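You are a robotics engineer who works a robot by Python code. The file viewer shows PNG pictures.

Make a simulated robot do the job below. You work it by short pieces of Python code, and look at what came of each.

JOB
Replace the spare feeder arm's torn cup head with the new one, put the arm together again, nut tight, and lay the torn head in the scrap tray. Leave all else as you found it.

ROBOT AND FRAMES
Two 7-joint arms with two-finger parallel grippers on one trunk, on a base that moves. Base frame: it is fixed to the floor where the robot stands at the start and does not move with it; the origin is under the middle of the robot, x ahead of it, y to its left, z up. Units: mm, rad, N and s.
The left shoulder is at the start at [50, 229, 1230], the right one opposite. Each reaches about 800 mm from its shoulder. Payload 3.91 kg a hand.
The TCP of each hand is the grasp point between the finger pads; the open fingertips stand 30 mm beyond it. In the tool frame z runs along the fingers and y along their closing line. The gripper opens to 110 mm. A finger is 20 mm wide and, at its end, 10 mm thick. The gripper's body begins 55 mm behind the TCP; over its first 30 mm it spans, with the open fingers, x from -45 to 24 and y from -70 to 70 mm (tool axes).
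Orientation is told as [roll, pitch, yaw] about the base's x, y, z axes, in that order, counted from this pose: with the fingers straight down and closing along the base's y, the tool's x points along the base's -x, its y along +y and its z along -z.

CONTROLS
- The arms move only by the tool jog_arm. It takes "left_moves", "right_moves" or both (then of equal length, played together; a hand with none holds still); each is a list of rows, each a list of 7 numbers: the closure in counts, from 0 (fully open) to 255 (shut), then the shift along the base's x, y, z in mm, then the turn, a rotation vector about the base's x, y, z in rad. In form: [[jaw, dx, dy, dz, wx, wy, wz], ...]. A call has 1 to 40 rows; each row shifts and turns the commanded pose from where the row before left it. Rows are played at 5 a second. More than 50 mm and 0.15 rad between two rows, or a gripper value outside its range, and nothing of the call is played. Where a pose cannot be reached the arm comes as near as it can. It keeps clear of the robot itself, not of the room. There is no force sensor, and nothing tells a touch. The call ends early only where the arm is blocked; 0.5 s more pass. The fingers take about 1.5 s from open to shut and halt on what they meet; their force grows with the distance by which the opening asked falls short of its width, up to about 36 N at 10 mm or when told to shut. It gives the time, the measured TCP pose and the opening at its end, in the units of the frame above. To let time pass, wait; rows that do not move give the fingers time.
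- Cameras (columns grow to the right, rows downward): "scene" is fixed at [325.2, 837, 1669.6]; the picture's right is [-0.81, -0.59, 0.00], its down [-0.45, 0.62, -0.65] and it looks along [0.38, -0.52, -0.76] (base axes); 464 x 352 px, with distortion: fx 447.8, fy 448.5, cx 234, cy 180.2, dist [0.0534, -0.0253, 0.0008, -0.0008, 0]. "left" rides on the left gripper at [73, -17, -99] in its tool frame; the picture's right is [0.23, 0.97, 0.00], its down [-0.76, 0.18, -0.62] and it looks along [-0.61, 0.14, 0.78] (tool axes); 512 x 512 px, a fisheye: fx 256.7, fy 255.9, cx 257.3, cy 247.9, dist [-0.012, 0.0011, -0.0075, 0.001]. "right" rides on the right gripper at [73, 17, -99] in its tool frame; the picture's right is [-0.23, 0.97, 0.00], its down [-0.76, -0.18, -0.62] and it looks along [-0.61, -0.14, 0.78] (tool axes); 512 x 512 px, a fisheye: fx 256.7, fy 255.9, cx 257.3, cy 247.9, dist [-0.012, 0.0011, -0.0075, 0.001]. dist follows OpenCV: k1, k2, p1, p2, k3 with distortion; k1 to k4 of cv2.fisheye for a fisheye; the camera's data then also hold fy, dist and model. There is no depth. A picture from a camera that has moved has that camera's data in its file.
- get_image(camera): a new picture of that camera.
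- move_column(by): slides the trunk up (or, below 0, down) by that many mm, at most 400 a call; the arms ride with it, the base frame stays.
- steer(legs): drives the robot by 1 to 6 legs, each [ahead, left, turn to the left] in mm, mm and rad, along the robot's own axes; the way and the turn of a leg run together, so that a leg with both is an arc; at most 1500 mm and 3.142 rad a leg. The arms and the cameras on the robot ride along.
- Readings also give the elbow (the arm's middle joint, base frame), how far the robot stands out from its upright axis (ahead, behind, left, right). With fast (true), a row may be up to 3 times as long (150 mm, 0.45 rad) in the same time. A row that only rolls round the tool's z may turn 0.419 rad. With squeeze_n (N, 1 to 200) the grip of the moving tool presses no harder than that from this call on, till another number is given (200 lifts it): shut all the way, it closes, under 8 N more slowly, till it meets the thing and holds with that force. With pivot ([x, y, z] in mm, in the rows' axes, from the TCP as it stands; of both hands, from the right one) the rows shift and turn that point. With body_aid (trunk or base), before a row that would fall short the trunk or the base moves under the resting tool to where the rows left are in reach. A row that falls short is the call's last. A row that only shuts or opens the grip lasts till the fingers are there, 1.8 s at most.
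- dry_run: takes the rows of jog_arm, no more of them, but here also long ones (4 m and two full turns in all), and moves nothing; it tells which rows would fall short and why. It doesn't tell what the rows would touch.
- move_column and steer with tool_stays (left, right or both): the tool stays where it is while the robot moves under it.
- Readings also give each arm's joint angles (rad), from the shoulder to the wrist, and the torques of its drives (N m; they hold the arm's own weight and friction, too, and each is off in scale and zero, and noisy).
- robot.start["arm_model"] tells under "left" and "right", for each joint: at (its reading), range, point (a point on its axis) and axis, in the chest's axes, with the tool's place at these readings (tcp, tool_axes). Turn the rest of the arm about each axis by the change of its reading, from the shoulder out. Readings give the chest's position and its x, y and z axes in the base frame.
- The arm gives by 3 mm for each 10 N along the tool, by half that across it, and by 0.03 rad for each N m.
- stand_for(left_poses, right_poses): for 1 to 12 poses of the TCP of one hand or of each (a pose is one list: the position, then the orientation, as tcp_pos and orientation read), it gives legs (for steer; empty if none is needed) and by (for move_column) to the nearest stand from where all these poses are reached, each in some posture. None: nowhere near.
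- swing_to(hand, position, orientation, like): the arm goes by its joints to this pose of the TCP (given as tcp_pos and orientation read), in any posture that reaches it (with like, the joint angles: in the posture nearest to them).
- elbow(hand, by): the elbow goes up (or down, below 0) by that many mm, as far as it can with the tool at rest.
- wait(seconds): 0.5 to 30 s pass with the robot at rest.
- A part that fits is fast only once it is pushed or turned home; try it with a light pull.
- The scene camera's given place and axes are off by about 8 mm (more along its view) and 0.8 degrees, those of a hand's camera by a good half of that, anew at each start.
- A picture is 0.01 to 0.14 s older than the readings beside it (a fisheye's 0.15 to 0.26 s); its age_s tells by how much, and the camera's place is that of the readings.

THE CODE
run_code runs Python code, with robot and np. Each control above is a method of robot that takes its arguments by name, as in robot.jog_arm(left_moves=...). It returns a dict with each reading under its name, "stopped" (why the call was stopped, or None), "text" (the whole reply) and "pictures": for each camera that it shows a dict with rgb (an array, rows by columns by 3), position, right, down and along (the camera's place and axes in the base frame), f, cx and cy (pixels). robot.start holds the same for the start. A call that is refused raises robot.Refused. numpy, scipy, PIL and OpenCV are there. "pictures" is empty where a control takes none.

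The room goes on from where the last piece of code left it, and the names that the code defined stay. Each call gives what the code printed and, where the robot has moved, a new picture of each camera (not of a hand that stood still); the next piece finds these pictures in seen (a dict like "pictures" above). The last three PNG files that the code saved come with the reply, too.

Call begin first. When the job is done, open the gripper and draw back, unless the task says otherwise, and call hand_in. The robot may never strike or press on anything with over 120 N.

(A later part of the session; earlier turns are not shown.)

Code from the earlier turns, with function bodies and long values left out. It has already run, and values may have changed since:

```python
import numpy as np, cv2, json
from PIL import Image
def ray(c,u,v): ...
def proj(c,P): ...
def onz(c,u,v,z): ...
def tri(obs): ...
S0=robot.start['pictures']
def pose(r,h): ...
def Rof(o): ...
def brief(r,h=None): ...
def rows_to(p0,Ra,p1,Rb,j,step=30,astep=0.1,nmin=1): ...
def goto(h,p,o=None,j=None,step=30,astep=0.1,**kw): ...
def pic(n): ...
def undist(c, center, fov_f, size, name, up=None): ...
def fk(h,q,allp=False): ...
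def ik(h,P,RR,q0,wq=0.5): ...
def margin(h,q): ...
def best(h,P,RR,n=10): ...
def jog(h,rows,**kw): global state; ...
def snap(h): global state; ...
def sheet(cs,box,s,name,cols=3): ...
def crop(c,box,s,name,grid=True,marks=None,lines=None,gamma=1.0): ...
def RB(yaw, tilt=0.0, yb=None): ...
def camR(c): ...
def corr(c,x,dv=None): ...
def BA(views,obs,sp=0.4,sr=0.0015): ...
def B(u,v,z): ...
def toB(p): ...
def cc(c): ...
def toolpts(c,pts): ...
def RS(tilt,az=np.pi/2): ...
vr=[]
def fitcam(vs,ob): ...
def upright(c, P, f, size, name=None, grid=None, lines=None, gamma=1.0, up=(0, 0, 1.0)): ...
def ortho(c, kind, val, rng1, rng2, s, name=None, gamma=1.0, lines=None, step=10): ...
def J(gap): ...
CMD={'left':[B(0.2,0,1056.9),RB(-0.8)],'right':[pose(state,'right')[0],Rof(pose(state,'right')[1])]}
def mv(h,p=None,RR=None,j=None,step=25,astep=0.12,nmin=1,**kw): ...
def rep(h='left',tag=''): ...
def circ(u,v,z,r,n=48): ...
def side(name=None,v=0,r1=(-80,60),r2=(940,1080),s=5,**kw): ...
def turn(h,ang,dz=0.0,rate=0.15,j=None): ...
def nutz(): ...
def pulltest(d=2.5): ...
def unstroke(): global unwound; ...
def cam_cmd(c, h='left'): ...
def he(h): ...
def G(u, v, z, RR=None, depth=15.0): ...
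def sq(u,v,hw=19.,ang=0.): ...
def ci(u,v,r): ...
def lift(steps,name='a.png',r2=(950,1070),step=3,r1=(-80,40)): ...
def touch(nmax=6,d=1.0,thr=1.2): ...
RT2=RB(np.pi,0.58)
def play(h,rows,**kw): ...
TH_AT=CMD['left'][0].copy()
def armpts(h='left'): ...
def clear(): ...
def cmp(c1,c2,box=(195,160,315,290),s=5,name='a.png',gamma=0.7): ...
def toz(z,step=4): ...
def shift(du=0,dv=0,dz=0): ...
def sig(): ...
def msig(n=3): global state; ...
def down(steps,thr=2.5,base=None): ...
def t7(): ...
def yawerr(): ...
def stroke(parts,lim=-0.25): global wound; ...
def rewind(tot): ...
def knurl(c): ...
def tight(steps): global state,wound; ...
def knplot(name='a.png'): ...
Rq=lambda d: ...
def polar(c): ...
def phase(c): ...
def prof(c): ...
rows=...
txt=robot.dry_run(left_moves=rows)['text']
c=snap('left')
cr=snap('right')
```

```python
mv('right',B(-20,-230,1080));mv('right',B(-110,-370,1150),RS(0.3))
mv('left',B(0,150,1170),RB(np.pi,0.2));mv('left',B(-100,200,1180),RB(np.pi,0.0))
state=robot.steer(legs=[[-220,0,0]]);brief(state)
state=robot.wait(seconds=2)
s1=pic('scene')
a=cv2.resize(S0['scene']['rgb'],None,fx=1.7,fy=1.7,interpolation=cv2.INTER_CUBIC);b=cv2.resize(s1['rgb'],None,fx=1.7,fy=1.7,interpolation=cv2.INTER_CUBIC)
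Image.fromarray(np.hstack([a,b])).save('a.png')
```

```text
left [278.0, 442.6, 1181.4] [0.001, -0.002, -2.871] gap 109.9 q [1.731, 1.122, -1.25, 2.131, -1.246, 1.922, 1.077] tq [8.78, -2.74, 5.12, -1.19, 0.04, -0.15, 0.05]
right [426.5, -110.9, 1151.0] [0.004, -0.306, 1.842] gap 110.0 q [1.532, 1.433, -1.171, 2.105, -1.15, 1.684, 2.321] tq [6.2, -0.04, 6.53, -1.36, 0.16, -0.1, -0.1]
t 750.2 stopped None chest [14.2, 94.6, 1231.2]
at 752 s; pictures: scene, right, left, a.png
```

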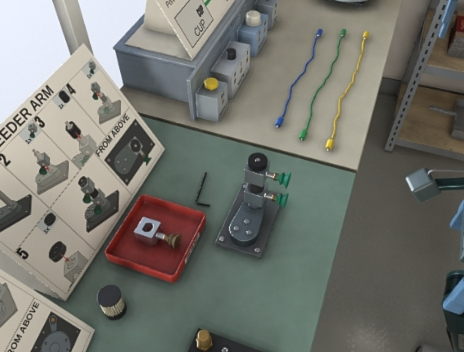

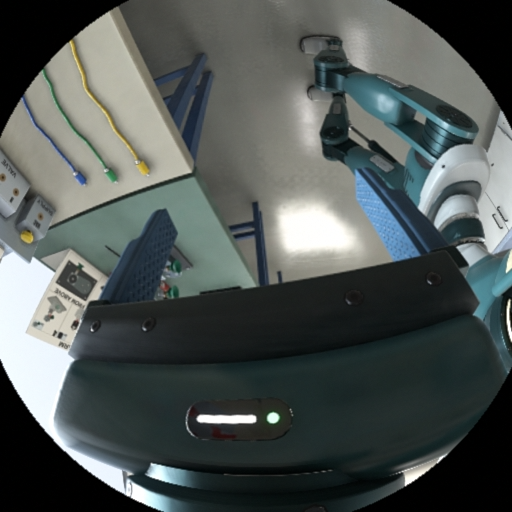

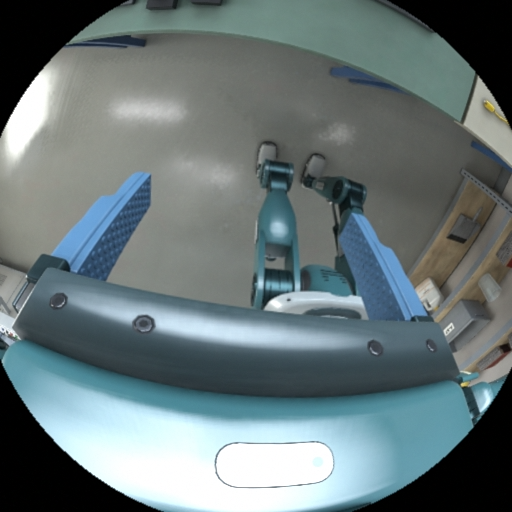

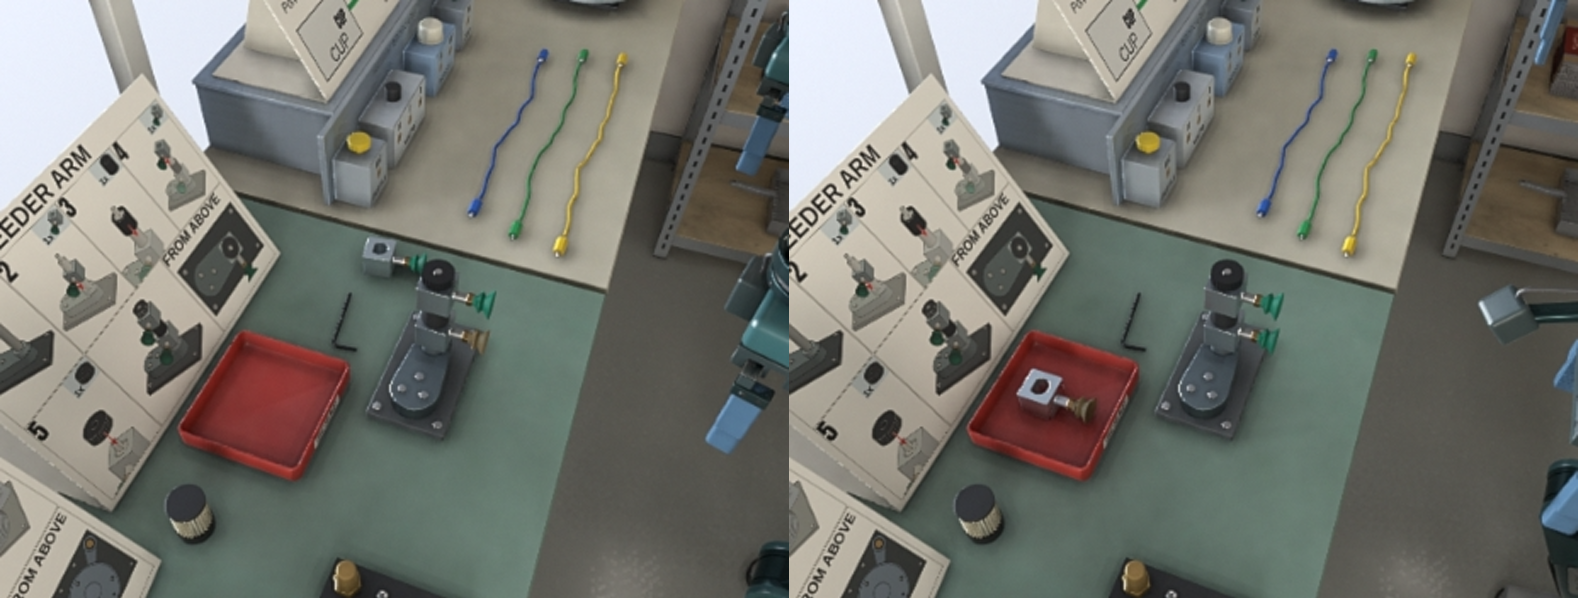

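Request:
hand_in()

```text
Handed in.
```

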